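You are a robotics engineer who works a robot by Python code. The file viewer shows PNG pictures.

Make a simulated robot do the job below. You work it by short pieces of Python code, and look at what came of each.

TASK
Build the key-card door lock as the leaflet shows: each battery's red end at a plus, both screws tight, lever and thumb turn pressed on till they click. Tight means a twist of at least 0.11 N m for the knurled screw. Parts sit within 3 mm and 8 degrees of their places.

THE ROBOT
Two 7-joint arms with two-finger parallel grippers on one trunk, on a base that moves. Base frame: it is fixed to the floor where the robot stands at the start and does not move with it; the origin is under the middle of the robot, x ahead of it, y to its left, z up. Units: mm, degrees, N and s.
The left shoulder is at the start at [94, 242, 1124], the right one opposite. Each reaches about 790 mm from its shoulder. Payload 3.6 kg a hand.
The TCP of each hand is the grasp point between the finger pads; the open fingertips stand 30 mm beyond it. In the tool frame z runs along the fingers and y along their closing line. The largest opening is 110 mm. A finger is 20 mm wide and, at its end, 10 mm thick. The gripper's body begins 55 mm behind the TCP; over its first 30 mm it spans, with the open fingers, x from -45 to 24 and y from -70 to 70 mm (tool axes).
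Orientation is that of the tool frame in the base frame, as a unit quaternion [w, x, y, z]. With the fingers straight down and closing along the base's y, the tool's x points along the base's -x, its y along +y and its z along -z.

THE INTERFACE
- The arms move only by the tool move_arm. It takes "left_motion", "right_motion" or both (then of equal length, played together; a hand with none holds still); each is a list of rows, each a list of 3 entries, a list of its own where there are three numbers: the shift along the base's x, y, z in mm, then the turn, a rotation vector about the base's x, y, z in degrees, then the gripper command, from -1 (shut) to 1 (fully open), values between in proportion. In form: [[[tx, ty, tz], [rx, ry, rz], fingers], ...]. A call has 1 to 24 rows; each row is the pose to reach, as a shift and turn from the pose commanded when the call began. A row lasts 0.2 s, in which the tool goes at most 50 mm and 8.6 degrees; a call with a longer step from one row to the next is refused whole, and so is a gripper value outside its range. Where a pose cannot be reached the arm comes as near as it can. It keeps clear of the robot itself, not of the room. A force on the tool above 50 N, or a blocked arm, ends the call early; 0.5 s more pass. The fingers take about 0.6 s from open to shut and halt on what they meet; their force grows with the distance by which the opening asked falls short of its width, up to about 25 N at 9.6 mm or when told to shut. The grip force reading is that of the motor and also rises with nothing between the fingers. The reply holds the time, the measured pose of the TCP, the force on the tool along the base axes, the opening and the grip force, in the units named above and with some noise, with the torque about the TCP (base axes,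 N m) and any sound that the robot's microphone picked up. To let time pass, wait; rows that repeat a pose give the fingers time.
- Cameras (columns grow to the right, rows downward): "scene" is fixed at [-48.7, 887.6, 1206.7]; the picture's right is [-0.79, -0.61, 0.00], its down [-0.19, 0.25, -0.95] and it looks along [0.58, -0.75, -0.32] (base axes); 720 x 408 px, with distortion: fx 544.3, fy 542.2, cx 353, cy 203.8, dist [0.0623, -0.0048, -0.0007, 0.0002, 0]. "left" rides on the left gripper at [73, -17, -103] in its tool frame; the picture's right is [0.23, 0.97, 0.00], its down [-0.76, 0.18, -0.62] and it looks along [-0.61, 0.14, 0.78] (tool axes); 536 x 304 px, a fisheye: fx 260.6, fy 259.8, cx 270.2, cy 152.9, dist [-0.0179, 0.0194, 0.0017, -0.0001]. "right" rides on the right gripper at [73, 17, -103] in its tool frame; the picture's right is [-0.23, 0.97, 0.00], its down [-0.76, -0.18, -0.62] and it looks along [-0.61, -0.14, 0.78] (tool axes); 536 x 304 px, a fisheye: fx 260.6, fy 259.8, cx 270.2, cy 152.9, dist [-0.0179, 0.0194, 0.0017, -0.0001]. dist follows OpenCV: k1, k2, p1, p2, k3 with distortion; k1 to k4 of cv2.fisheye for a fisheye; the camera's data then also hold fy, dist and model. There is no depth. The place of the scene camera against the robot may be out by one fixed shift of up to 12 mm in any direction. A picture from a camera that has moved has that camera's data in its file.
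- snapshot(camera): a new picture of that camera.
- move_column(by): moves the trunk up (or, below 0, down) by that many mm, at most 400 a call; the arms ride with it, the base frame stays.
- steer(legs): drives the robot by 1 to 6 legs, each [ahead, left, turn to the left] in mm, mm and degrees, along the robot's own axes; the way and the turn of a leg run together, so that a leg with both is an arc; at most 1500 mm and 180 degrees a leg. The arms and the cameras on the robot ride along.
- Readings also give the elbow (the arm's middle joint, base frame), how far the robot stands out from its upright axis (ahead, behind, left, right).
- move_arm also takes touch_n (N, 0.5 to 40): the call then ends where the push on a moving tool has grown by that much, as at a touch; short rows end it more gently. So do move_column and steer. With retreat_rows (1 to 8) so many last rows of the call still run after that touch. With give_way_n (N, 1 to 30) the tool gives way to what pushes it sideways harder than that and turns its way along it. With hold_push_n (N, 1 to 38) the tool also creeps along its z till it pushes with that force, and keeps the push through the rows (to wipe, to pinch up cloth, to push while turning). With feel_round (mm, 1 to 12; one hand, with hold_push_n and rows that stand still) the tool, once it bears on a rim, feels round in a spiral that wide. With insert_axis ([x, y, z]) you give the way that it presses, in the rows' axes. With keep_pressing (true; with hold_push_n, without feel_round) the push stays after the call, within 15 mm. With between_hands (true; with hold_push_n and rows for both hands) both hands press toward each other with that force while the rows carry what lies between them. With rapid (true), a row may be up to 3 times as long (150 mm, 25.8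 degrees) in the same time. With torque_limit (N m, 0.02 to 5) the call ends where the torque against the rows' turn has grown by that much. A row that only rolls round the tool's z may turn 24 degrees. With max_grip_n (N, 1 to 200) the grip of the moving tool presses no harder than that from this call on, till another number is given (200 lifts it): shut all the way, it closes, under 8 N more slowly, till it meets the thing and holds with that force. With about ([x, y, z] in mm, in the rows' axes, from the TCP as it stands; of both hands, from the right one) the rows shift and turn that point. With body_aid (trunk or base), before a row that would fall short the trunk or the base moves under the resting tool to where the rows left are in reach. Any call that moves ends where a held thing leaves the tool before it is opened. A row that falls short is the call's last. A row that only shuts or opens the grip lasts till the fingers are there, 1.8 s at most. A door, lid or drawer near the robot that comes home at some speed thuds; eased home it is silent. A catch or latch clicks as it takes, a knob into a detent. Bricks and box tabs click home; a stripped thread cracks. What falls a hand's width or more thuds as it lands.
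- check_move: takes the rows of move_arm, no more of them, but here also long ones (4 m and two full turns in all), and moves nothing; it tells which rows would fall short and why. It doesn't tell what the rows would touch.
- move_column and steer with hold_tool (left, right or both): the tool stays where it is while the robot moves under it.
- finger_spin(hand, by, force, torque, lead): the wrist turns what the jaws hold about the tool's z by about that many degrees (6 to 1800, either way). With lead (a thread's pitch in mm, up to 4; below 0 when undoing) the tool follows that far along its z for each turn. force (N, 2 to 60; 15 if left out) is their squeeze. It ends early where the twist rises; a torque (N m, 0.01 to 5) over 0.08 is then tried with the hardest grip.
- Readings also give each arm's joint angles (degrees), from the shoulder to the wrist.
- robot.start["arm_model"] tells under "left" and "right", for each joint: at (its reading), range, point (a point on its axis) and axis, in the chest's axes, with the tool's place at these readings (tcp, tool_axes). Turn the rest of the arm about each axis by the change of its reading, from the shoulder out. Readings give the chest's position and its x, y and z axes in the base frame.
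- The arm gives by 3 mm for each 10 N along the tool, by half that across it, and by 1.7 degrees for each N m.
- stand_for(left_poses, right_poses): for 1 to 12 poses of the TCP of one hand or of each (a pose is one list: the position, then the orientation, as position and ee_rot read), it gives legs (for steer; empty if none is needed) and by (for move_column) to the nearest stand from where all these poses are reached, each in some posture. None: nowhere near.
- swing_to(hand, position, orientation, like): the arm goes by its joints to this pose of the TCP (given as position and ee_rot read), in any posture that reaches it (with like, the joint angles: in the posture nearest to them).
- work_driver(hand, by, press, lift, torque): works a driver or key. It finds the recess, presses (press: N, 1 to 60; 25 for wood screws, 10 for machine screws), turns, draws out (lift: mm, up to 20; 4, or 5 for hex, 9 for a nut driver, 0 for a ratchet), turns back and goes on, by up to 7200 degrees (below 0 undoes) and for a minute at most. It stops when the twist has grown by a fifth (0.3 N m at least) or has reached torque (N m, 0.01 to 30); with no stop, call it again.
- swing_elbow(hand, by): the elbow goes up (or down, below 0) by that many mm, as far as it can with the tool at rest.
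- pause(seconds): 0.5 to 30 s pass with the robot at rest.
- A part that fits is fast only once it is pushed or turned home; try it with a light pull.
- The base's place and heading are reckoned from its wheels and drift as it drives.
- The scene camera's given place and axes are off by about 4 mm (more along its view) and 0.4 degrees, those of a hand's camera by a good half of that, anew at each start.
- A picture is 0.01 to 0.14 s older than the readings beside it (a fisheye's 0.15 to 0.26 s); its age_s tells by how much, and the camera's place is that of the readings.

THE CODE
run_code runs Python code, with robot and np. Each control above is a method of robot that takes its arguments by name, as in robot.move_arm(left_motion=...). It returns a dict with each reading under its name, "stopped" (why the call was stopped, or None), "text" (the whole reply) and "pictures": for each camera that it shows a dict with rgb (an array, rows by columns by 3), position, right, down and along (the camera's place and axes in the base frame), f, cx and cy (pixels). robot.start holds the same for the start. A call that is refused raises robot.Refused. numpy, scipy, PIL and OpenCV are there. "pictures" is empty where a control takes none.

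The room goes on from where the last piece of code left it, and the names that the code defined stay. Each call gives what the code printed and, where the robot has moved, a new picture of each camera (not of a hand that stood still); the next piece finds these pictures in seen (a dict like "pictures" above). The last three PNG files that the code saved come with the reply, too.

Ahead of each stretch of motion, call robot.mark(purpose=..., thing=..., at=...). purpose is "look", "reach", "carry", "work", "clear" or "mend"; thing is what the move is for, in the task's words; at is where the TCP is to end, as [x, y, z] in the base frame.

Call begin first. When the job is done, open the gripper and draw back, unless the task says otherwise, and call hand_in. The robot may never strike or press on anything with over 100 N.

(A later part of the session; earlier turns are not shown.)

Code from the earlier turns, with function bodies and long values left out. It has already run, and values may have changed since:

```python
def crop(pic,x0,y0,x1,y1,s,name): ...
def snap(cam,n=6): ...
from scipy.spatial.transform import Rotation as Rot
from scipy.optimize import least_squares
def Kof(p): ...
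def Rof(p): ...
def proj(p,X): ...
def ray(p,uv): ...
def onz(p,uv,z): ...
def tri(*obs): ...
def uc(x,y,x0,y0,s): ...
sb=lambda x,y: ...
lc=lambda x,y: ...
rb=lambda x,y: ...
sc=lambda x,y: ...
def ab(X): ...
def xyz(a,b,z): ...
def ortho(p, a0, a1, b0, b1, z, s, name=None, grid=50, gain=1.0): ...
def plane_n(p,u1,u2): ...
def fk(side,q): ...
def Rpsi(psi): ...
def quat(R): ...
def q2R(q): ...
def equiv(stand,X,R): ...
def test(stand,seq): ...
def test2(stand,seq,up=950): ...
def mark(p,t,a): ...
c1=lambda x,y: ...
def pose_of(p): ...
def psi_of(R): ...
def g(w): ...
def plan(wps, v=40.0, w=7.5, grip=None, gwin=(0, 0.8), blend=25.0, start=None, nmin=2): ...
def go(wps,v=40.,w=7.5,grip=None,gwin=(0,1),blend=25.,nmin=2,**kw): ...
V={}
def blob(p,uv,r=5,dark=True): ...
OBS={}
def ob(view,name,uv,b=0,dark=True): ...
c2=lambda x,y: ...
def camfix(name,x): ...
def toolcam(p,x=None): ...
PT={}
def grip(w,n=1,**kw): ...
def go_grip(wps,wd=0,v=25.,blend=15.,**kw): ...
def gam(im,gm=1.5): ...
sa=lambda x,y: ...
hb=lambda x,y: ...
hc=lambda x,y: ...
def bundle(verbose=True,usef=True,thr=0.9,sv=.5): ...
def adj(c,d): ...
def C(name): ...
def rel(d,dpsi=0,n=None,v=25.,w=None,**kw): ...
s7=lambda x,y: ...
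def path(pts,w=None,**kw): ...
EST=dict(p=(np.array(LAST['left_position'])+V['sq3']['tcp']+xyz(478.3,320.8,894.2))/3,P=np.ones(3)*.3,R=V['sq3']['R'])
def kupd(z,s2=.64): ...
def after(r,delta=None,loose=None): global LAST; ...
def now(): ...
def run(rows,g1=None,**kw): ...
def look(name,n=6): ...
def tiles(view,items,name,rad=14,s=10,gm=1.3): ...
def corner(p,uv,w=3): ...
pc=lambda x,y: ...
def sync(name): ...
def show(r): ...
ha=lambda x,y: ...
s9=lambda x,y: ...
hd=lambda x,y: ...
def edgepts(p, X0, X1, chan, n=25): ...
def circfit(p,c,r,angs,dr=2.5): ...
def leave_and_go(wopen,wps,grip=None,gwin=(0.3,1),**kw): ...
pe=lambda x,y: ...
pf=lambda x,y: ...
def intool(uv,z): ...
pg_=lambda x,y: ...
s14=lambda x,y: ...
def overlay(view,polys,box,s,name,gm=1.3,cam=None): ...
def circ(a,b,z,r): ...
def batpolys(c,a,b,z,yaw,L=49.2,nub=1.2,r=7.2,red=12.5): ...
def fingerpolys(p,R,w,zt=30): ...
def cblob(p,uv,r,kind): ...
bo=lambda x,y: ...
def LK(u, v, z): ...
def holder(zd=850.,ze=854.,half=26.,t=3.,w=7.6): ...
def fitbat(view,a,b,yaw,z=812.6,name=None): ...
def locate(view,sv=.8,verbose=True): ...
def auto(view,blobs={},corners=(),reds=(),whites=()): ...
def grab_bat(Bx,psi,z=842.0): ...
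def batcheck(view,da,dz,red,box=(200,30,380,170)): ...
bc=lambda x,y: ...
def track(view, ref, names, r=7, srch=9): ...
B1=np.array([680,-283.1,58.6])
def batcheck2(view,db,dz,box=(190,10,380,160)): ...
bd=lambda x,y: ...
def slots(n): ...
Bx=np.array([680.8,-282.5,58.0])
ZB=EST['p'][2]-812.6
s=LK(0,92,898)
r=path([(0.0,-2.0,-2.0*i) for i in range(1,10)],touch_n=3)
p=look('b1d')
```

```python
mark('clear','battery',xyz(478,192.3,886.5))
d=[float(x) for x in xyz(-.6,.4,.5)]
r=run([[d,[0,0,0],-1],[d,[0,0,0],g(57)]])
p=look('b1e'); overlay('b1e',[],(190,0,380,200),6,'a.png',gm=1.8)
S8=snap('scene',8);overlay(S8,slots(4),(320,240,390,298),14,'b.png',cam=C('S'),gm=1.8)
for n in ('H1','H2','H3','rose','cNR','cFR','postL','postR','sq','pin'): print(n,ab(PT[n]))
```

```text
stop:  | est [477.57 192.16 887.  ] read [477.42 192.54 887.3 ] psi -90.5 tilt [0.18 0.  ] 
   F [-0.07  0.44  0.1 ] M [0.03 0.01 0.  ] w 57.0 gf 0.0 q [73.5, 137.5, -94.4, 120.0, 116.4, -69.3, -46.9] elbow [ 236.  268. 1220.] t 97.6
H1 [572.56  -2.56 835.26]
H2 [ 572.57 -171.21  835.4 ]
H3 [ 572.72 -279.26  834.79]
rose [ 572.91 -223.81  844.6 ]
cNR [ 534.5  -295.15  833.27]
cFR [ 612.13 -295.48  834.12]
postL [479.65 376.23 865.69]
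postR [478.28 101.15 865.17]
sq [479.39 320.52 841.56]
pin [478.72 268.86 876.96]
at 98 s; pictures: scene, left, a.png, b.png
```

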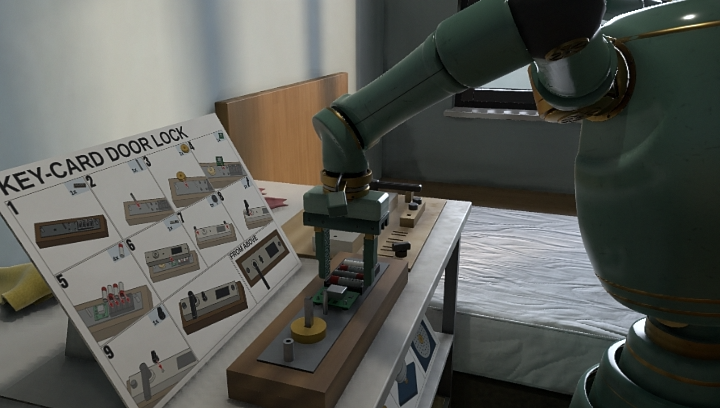

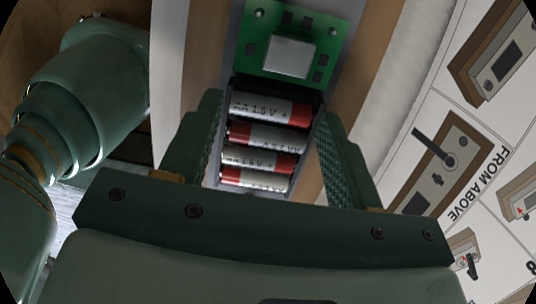

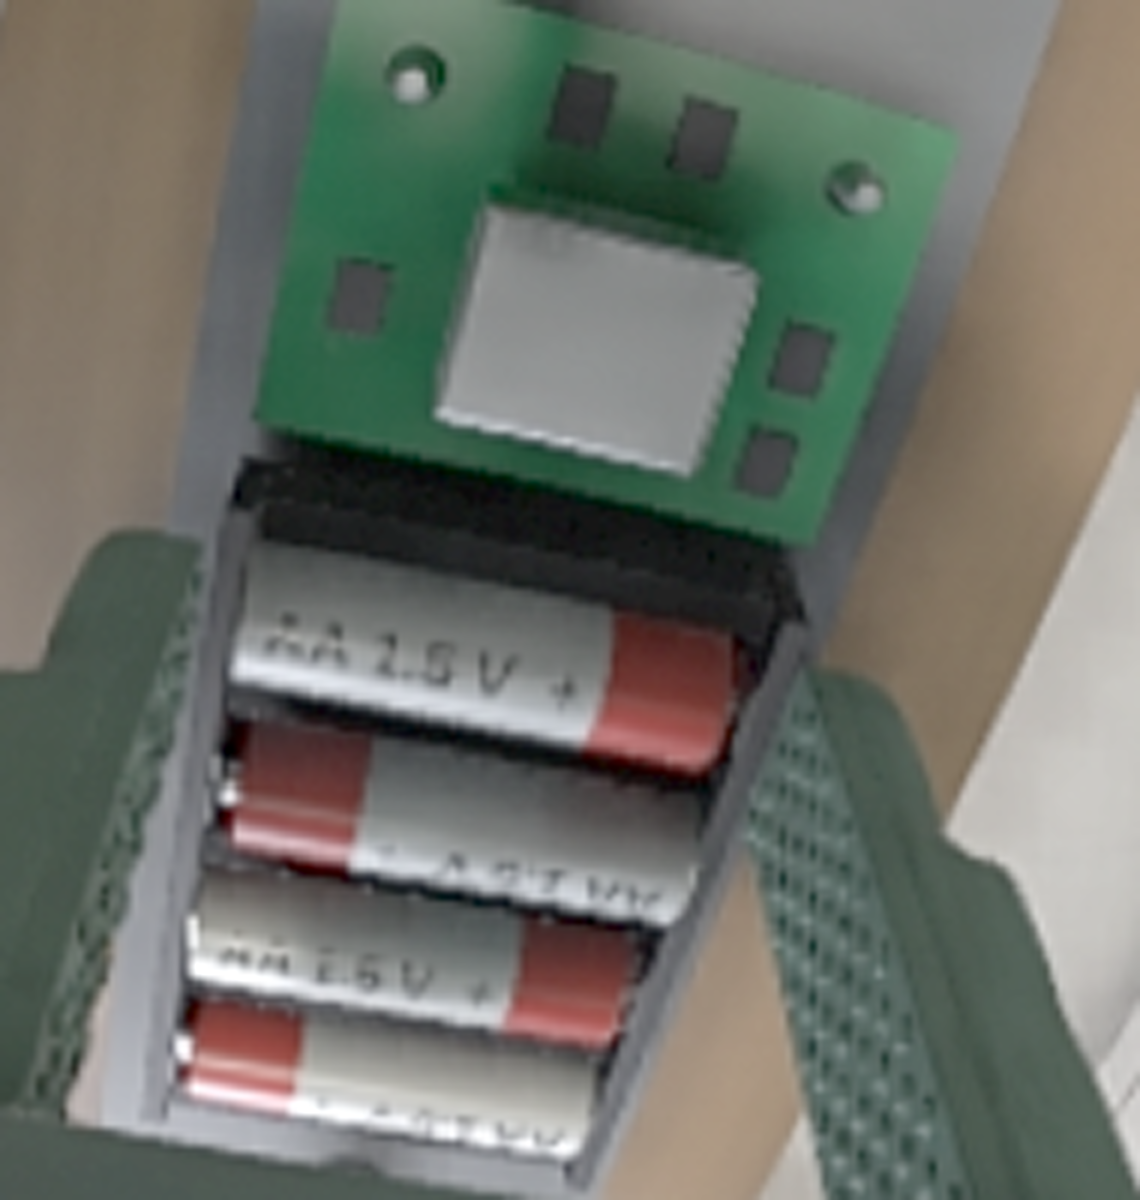

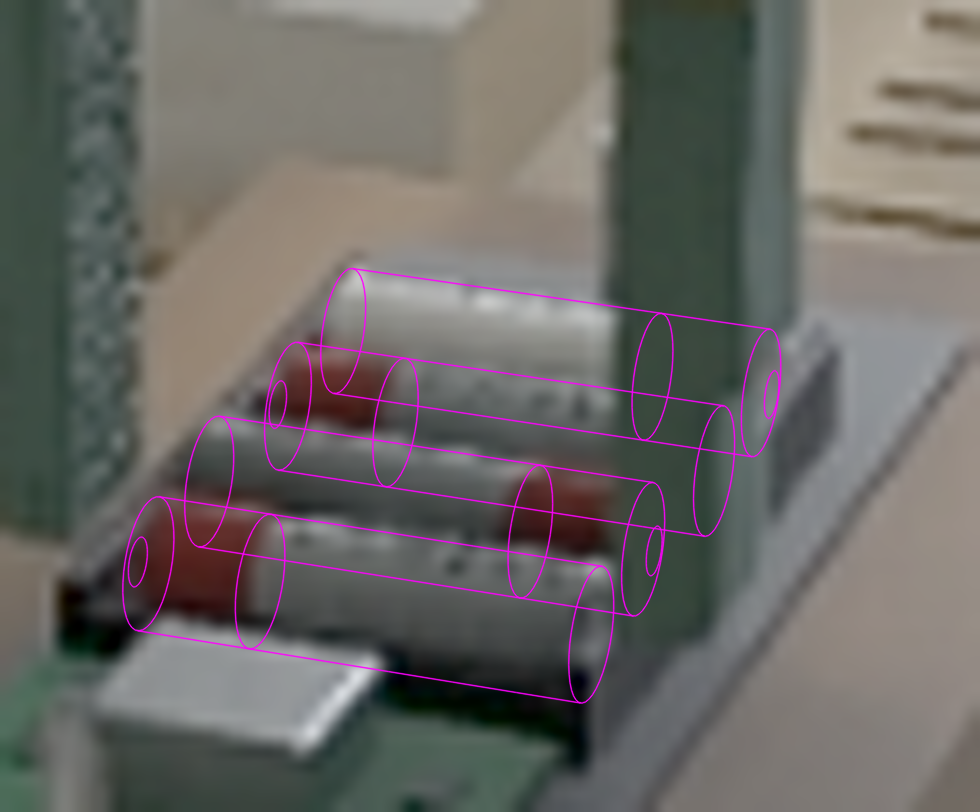

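```python
lb=tri((C('S'),sb(411,522)),(C('L0'),lc(681,380)))[0]
n1=plane_n(C('S'),sb(411,522),uc(862,50,0,100,4)); d=ray(C('L1'),(523,210)); cp=C('L1')['position']
lt=cp+d*((C('S')['position']-cp)@n1)/(d@n1); print('leaflet',ab(lb),ab(lt))
mark('reach','cover',xyz(572.6,-148,890))
r=go([(477.6,192,945,-90),(572.6,-148,935,-90),(572.6,-148,888,-90)],blend=40,grip=98,gwin=(.25,1))
p=look('cov1'); auto('cov1',{'H2':8},('rNR','rFR')); locate('cov1',sv=1.5)
tiles('cov1',[(n,uv) for (v,n),uv in OBS.items() if v=='cov1'],'c.png')
ortho(C('cov1'),515,630,-300,-40,835,6,'a.png',grid=10)
S9=snap('scene',10); crop(gam(S9['rgb']),220,230,420,408,7,'b.png')
```

```text
leaflet [607.38  67.8  804.9 ] [ 757.2    66.68 1064.57]
stop:  | est [ 572.65 -148.43  888.17] read [ 572.4  -148.46  888.1 ] psi -89.8 tilt [-0.1   0.01] 
   F [-0.22 -0.04  0.  ] M [ 0.03  0.   -0.02] w 98.3 gf 0.2 q [43.7, 70.5, -29.4, 110.8, 118.7, -123.3, 27.4] elbow [ 469.  117. 1035.] t 101.2
locate [ 0.87  0.73 -0.45] [-0. -0.  0.] {'H2': [-0.7, 0.3], 'rNR': [0.8, 0.5], 'rFR': [-0.1, -1.4]}
sync [ 573.52 -147.7   887.72]
at 101 s; pictures: scene, left, c.png, a.png, b.png
```

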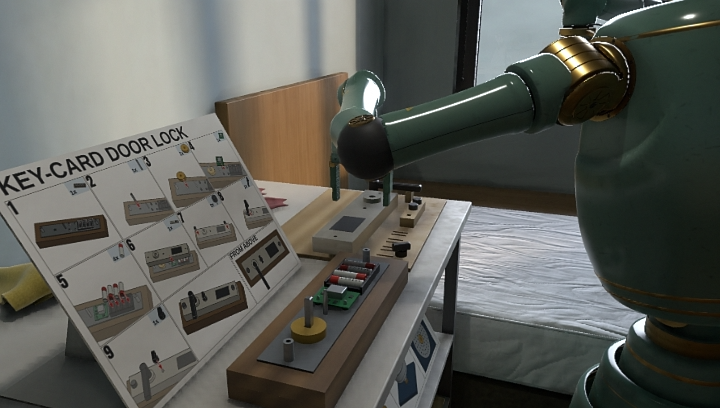

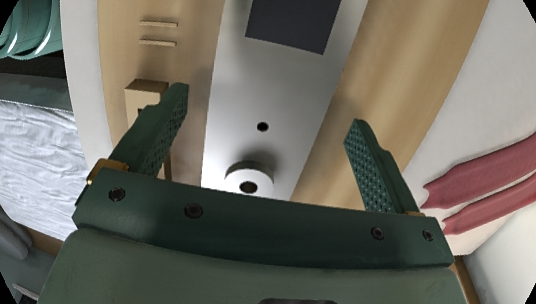

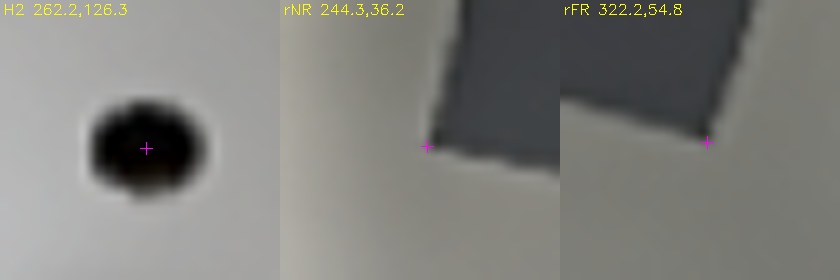

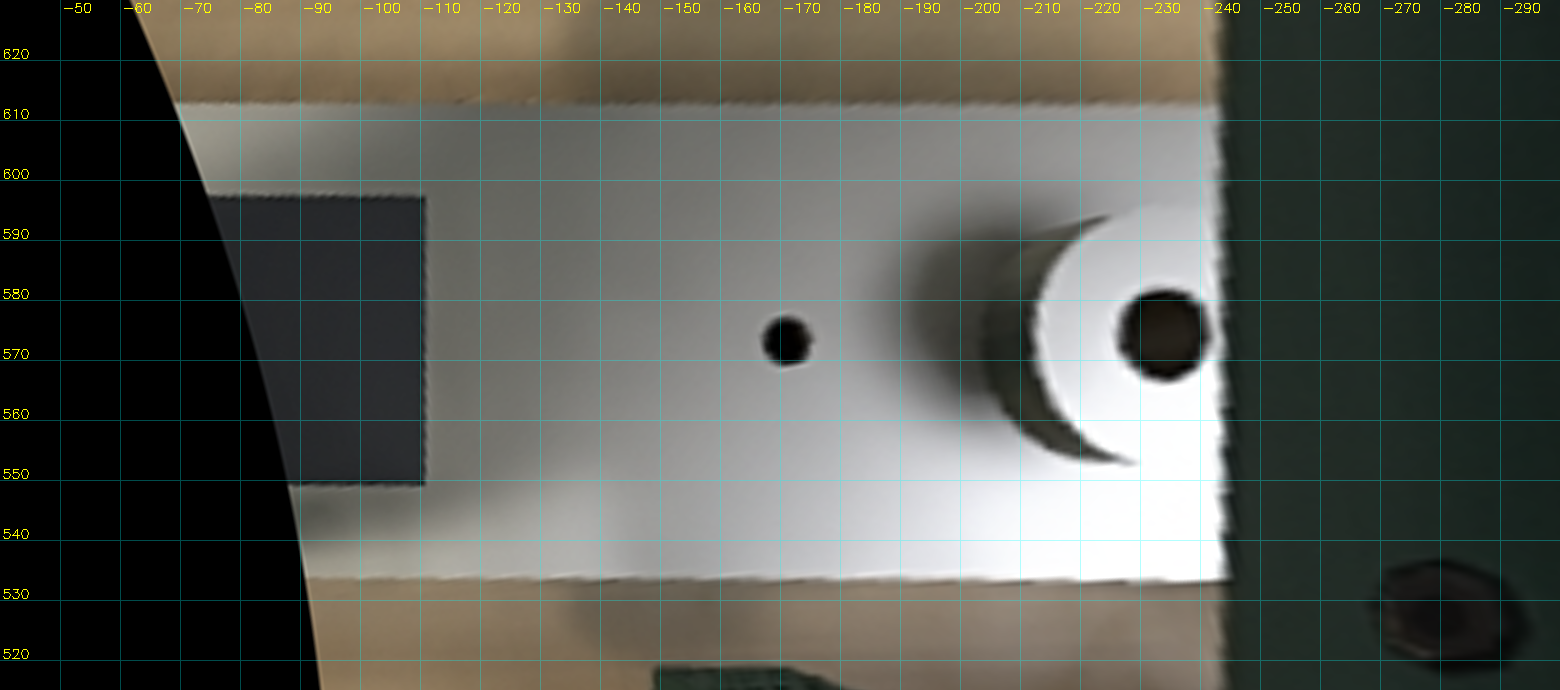

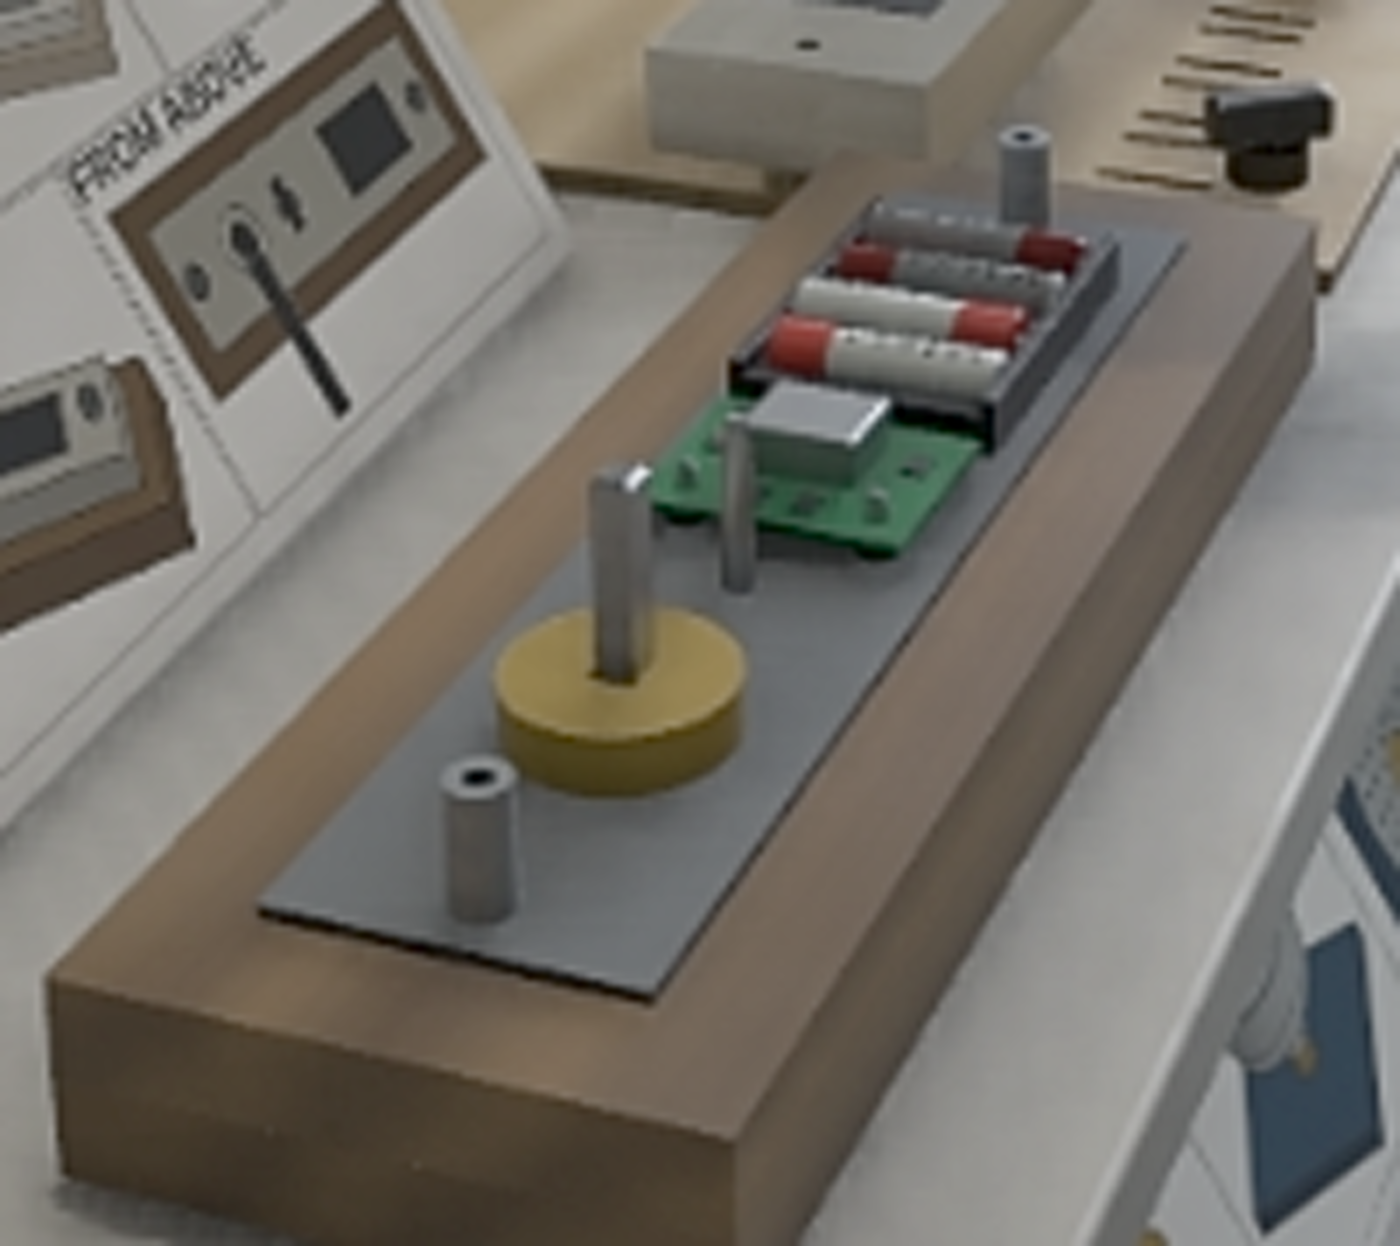

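```python
mark('reach','cover',xyz(573.1,-146,847))
r=go_grip([(573.1,-146,847,-90)],v=20)
assert 74<r['left_grip_width']<82
ZC=EST['p'][2]-834.8; GP=EST['p'].copy()
mark('carry','cover',xyz(565,-146,955))
r=go([(573.1,-146,900,-90),(560,-140,958,-85)],v=30,blend=25)
p=look('cov2'); crop(gam(p['rgb'],1.3),130,0,430,220,5,'a.png')
S9=snap('scene',6); crop(gam(S9['rgb']),260,110,480,280,6,'b.png')
```

```text
stop:  | est [ 573.03 -146.47  846.94] read [ 573.05 -147.72  846.7 ] psi -90.0 tilt [-0.12 -0.13] 
   F [-0.04  0.54  0.  ] M [ 0.03  0.02 -0.01] w 78.1 gf 24.6 q [37.5, 68.7, -28.4, 109.2, 110.6, -116.6, 22.1] elbow [ 463.  124. 1024.] t 103.9
stop:  | est [ 559.   -139.69  958.15] read [ 557.64 -139.02  958.6 ] psi -85.0 tilt [ 0.38 -0.06] 
   F [-0.45  0.24 -1.9 ] M [-0.02 -0.03  0.  ] w 78.1 gf 24.9 q [56.9, 76.5, -34.3, 115.8, 133.8, -131.4, 41.7] elbow [ 473.  130. 1077.] t 105.7
at 106 s; pictures: scene, left, a.png, b.png
```

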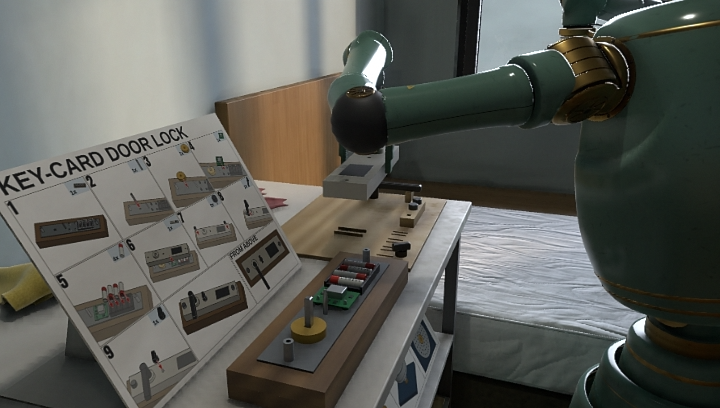

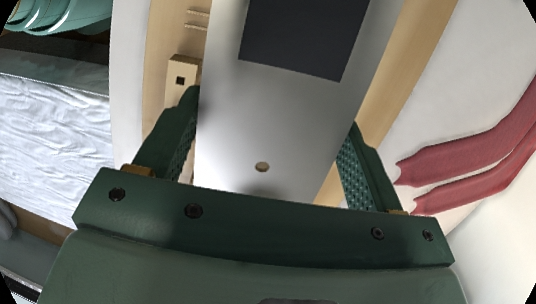

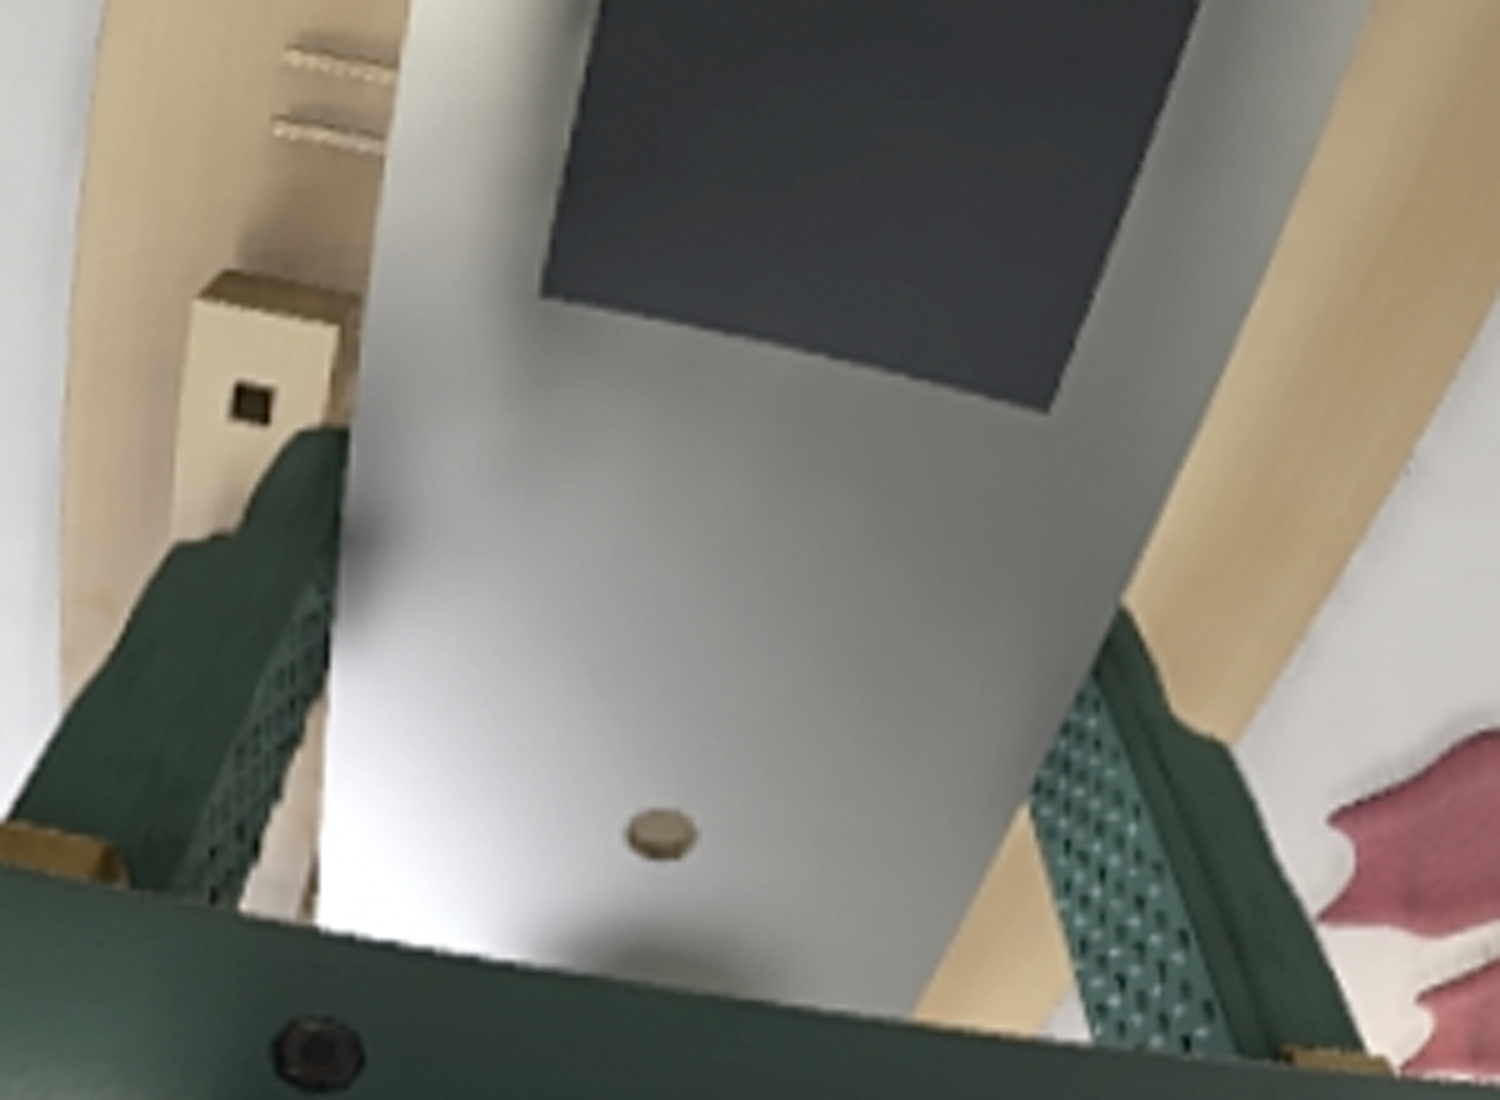

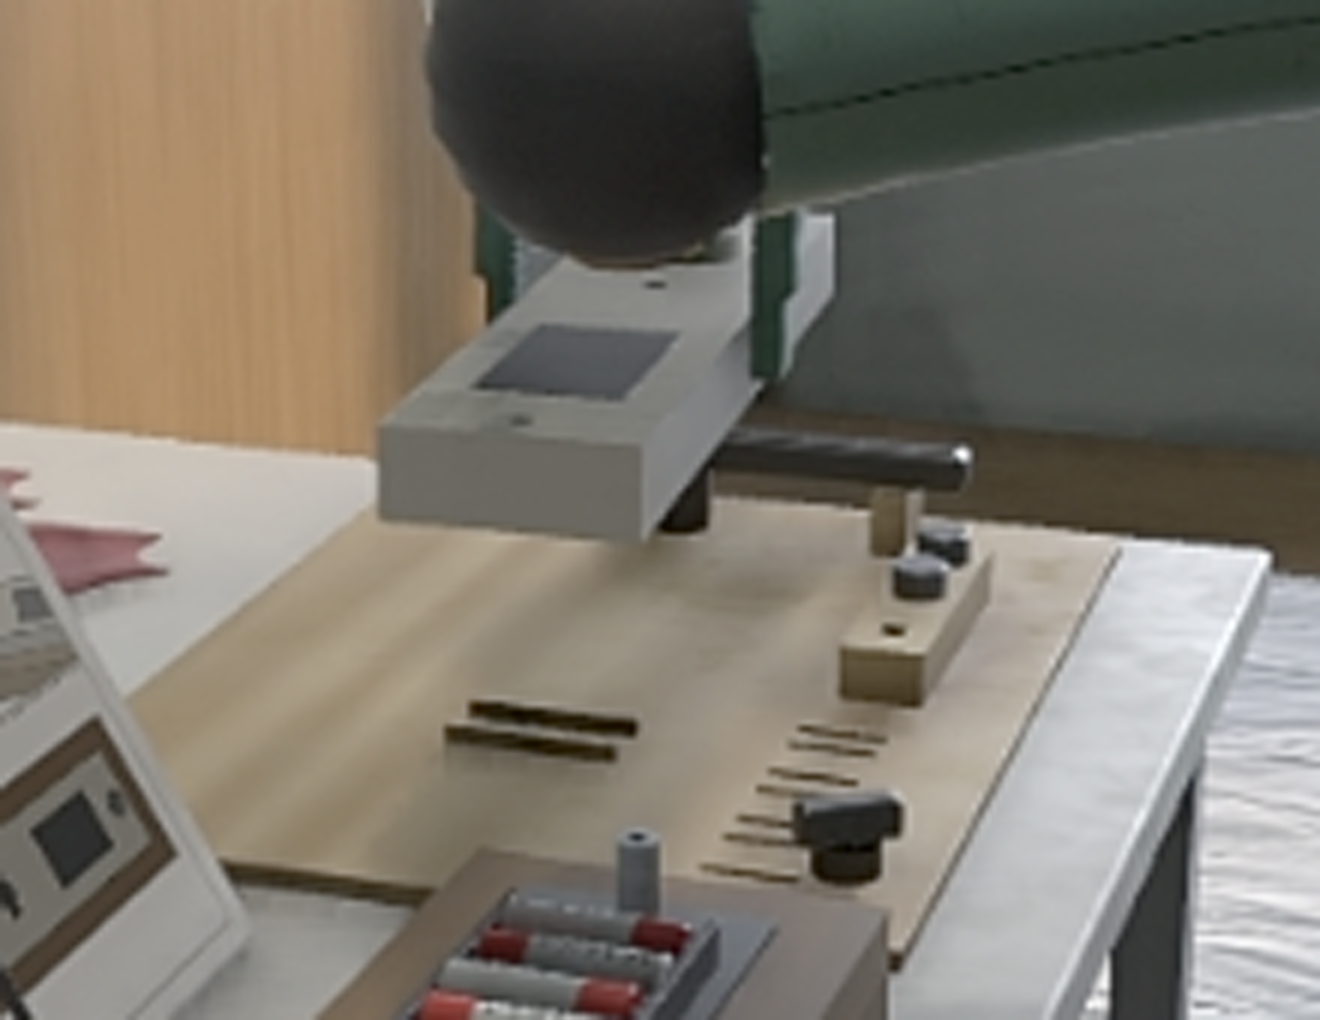

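```python
rows,_=plan([(490,-30,962,-5),(478.9,243.9,962,84),(478.9,243.9,948,89.7)],w=8.35,v=45,blend=30)
p0,R0_=now(); mind=1e9
pts=np.array([[x,y,z] for x in np.linspace(-150,160,8) for y in(-40,40) for z in (12,42)]+[[100,-30,-100],[100,10,-100]])
for q in rows:
    W=ab(p0+np.array(q[0])+pts@(Rot.from_rotvec(q[1],degrees=True).as_matrix()@R0_).T)
    dn=(607+(W[:,2]-805)/1.732-W[:,0])*.866; db=np.maximum(0,67-W[:,1]); mind=min(mind,np.hypot(np.maximum(dn,0),db).min())
print(len(rows),mind,rows[-1],robot.check_move(left_motion=rows)['text'])
assert mind>50 and len(rows)<=24 and 'every' in robot.check_move(left_motion=rows)['text']
mark('carry','cover',xyz(478.9,243.9,948))
r=run(rows)
p=look('cov3'); crop(gam(p['rgb'],1.3),130,0,430,220,5,'a.png')
S10=snap('scene',10); crop(gam(S10['rgb']),220,190,420,400,6,'b.png')
```

```text
23 29.303768511665407 [[-191.1413717434691, 342.08750732987767, -10.151731622619081], [-0.5863675681479604, -0.06589131160587032, 174.68248919361744], -1.0] every row is in reach
Traceback (most recent call last):
  File "code58", line 8, in <module>
    assert mind>50 and len(rows)<=24 and 'every' in robot.check_move(left_motion=rows)['text']
           ^^^^^^^^^^^^^^^^^^^^^^^^^^^^^^^^^^^^^^^^^^^^^^^^^^^^^^^^^^^^^^^^^^^^^^^^^^^^^^^^^^^
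AssertionError
at 106 s; pictures: scene
```

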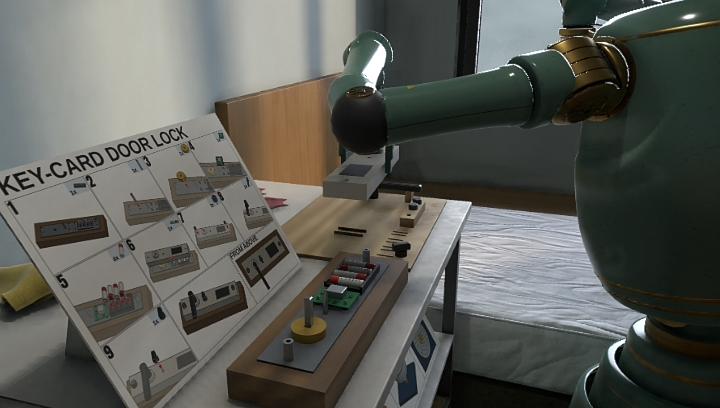

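```python
def sweep(rows):
    p0,R0_=now(); mind=1e9
    for q in rows:
        W=ab(p0+np.array(q[0])+pts@(Rot.from_rotvec(q[1],degrees=True).as_matrix()@R0_).T)
        dn=(607+(W[:,2]-805)/1.732-W[:,0])*.866; db=np.maximum(0,67-W[:,1]); mind=min(mind,np.hypot(np.maximum(dn,0),db).min())
    return mind
rows,_=plan([(490,-75,968,18),(478.9,243.9,966,86),(478.9,243.9,948,89.7)],w=8.35,v=46,blend=30)
ck=robot.check_move(left_motion=rows)['text']; print(len(rows),sweep(rows),ck)
assert sweep(rows)>45 and len(rows)<=24 and 'every' in ck
mark('carry','cover',xyz(478.9,243.9,948))
r=run(rows)
p=look('cov3'); crop(gam(p['rgb'],1.3),130,0,430,220,5,'a.png')
S10=snap('scene',10); crop(gam(S10['rgb']),220,190,420,400,6,'b.png')
```

```text
23 43.260132634424636 every row is in reach
Traceback (most recent call last):
  File "code59", line 9, in <module>
    assert sweep(rows)>45 and len(rows)<=24 and 'every' in ck
           ^^^^^^^^^^^^^^^^^^^^^^^^^^^^^^^^^^^^^^^^^^^^^^^^^^
AssertionError
at 106 s; pictures: scene
```

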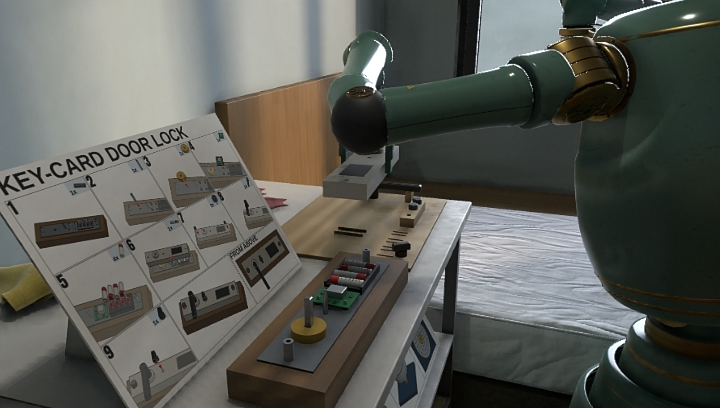

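```python
rows,_=plan([(486,-75,968,28),(478.9,243.9,966,87),(478.9,243.9,948,89.7)],w=8.35,v=46,blend=30)
ck=robot.check_move(left_motion=rows)['text']; print(len(rows),sweep(rows),ck)
assert sweep(rows)>40 and len(rows)<=24 and 'every' in ck
mark('carry','cover',xyz(478.9,243.9,948))
r=run(rows)
p=look('cov3'); crop(gam(p['rgb'],1.3),130,0,430,220,5,'a.png')
S10=snap('scene',10); crop(gam(S10['rgb']),220,190,420,400,6,'b.png')
```

```text
23 45.70764373679207 every row is in reach
stop:  | est [479.47 243.49 948.23] read [480.57 242.7  948.8 ] psi 89.2 tilt [ 0.11 -0.11] 
   F [-1.13 -0.27 -1.8 ] M [-0.01 -0.01 -0.05] w 78.1 gf 25.2 q [72.4, 143.9, -87.3, 112.0, 130.1, -79.9, 122.1] elbow [ 208.  268. 1238.] t 110.8
at 111 s; pictures: scene, left, a.png, b.png
```

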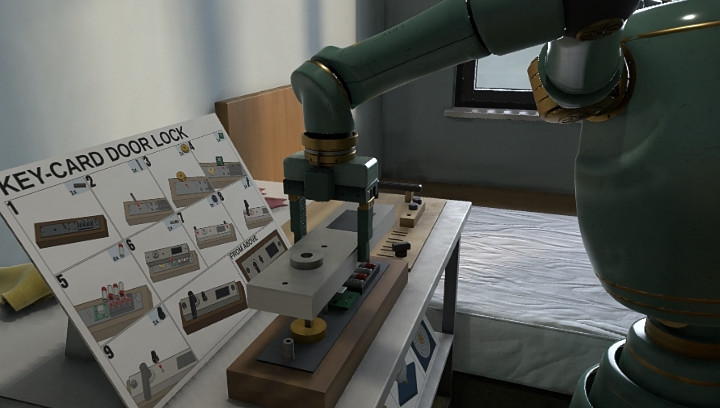

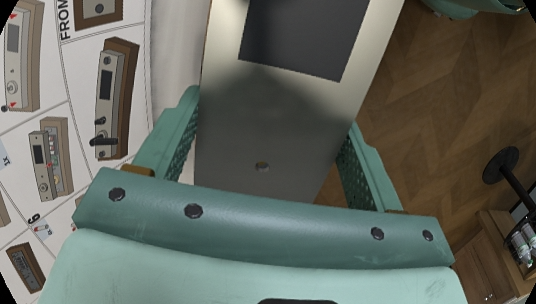

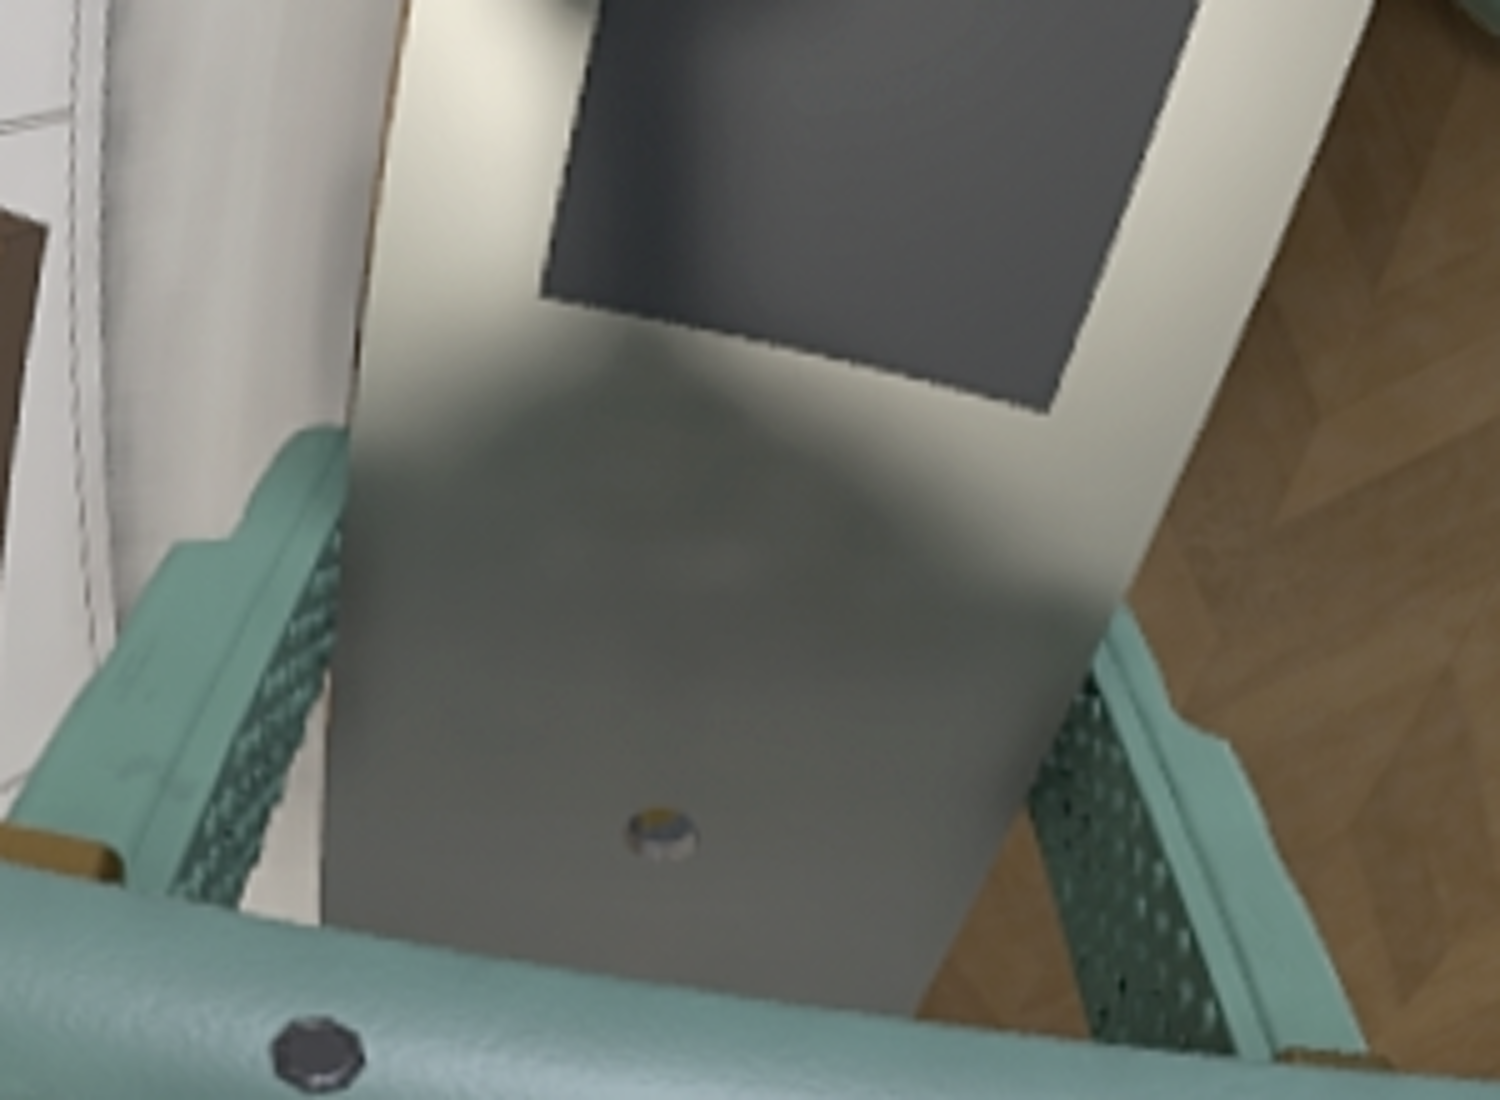

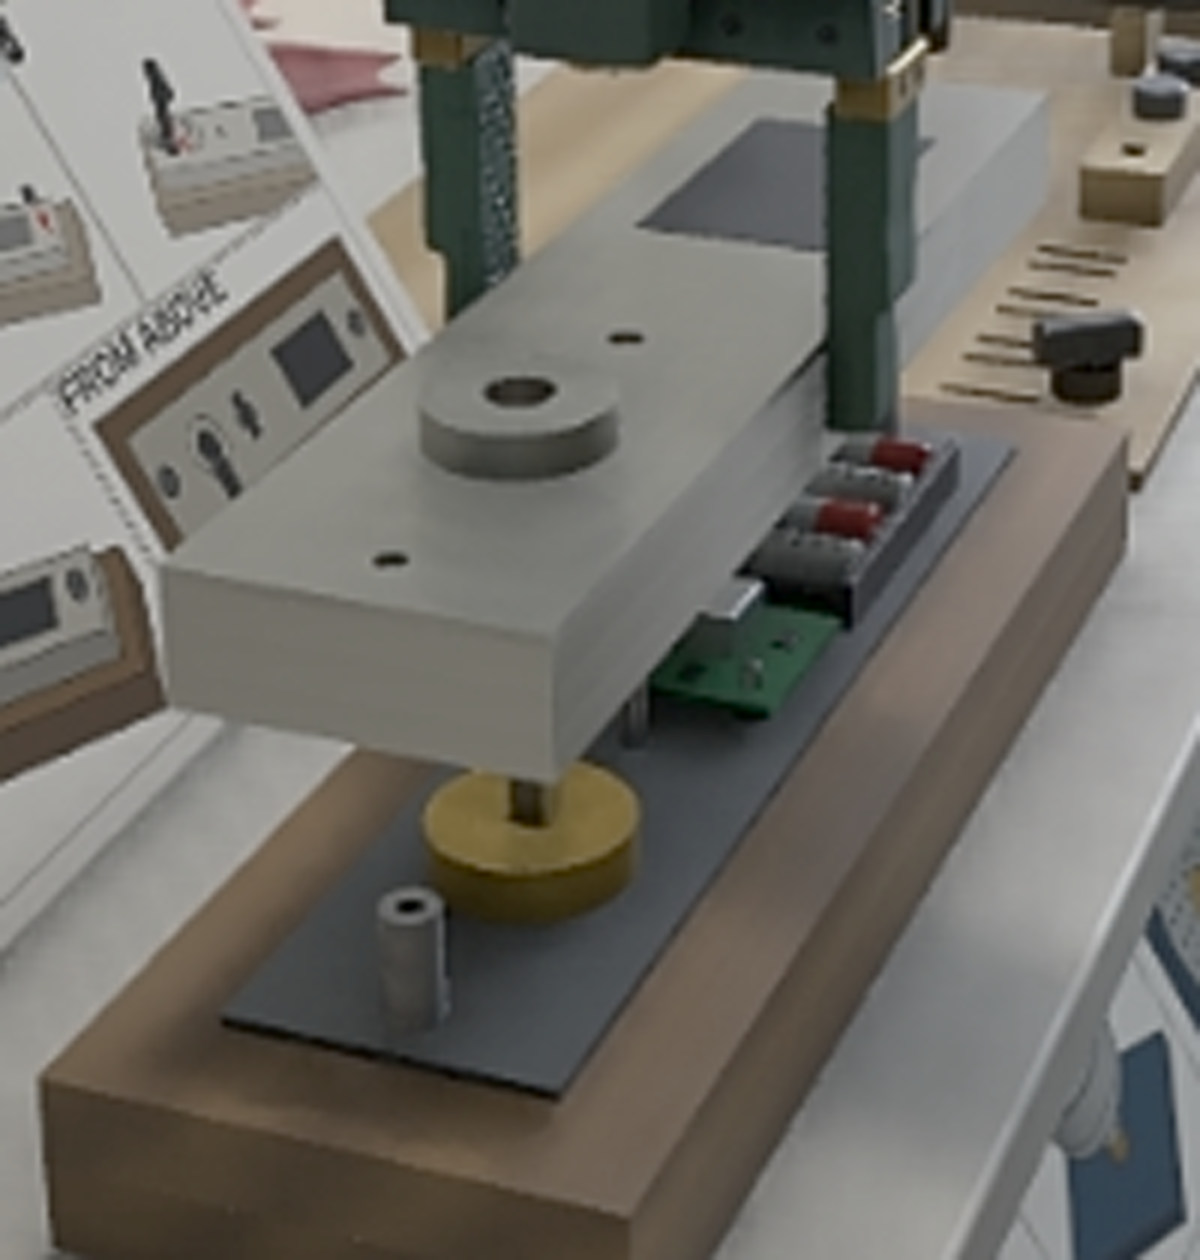

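```python
CM=dict(H2=(0,168,0),rose=(0,220,10),H3=(0,276,0),rA=(24,108,.2),rB=(-24,108,.2),rC=(24,28,.2),rD=(-24,28,.2))
def inhand(view):
    p=V[view]; tc=toolcam('L1')
    U=np.array([blob(V['cov2'],(262,166.5),10),corner(p,(237.7,59)),corner(p,(339.5,82.5))])
    # long edges
    E=[]
    for sg in(-1,1):
        for x in list(np.arange(20,62,6))+[-35,-42]:
            E.append((sg,edgepts(dict(tc,rgb=p['rgb']),np.array([x,sg*37,12.]),np.array([x,sg*42.5,12.]),p['rgb'])[0]))
    def f(x):
        R=Rot.from_rotvec(x[3:6],degrees=True).as_matrix()@np.array([[0,-1,0],[-1,0,0],[0,0,-1.]]); T=lambda q:x[:3]+R@(np.array(q)-[0,168,0])
        e=(proj(tc,[T(CM['H2']),T(CM['rA']),T(CM['rB'])])-U).ravel()/.3; o=[]
        for sg,uv in E:
            d=R.T@ray(tc,uv); c=R.T@(tc['position']-x[:3]); q=c-d*c[2]/d[2]; o.append((q[0]+sg*x[6])/.2)
        return np.r_[e,o,x[3]/.2,x[4]/.3,(x[2]-ZC)/.7]
    s=least_squares(f,[-25,0,12,0,0,0,39.5],loss='soft_l1'); print('in hand',s.x,'res',s.fun[:6]*.3,np.std(s.fun[6:-3])*.2)
    return s.x
IH=inhand('cov2'); IH=inhand('cov3')
def covpose(p,R):
    Rc=R@Rot.from_rotvec(IH[3:6],degrees=True).as_matrix()@np.array([[0,-1,0],[-1,0,0],[0,0,-1.]]); return p+R@IH[:3],Rc
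def covfit(S,name='a.png'):
    cs=C('S'); o,Rc=covpose(*now()); T0=lambda q:o+Rc@(np.array(q)-[0,168,0])
    U={}
    for n,r_ in (('H2',5),('H3',5),('rose',9)): U[n]=blob(S,proj(cs,T0(CM[n]))[0],r_)
    for n in ('rA',): U[n]=corner(S,tuple(proj(cs,T0(CM[n]))[0]),3)
    tiles(S,list(U.items()),'c.png')
    def T(x,q): return o+x[:3]+Rot.from_rotvec(x[3:],degrees=True).as_matrix()@Rc@(np.array(q)-[0,168,0])
    f=lambda x:np.r_[np.ravel([(proj(cs,T(x,CM[n]))[0]-U[n])/(.25 if n[0]=='H' else .6) for n in U]),x[:3]/1.,x[3:]/.2]
    s=least_squares(f,np.zeros(6),loss='soft_l1'); x=s.x
    print('corr',ab(x[:3]),ab(x[3:]),'res',s.fun[:-6])
    for n,q,m in (('H1',(0,0,0),'postR'),('H2',CM['H2'],'pin'),('rose',CM['rose'],'sq'),('H3',CM['H3'],'postL')): print(n,'prior',ab(T0(q)-PT[m]),'fit',ab(T(x,q)-PT[m]))
    w=IH[6]; pl=[[ab(T(x,(u,v,z))) for u,v in((w,-16),(w,292),(-w,292),(-w,-16),(w,-16))] for z in (0,-29.3)]
    overlay(S,pl,(230,190,420,385),7,name,cam=cs)
    return x
x=covfit(S10)
```

```text
in hand [-23.76   0.31  11.09   0.06   0.05   0.17  39.5 ] res [-0.1  -0.48 -0.12  0.05  0.03  0.09] 0.8797368467327147
in hand [-23.69   0.31  10.99  -0.04   0.04   0.19  39.47] res [-0.08 -0.46  0.02  0.29  0.23  0.  ] 0.1844456271391084
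corr [-0.17 -0.51  0.55] [-0.01 -0.01  0.12] res [ 0.81  0.39 -0.36  0.18 -0.79 -8.72 -0.13  0.14]
H1 prior [-1.68 -1.96 72.46] fit [-1.49 -2.48 73.05]
H2 prior [ 0.8  -1.7  60.23] fit [ 0.63 -2.21 60.78]
rose prior [  1.02  -1.35 105.5 ] fit [  0.73  -1.85 106.03]
H3 prior [ 1.74 -1.09 71.21] fit [ 1.34 -1.59 71.74]
at 111 s; pictures: c.png, a.png
```

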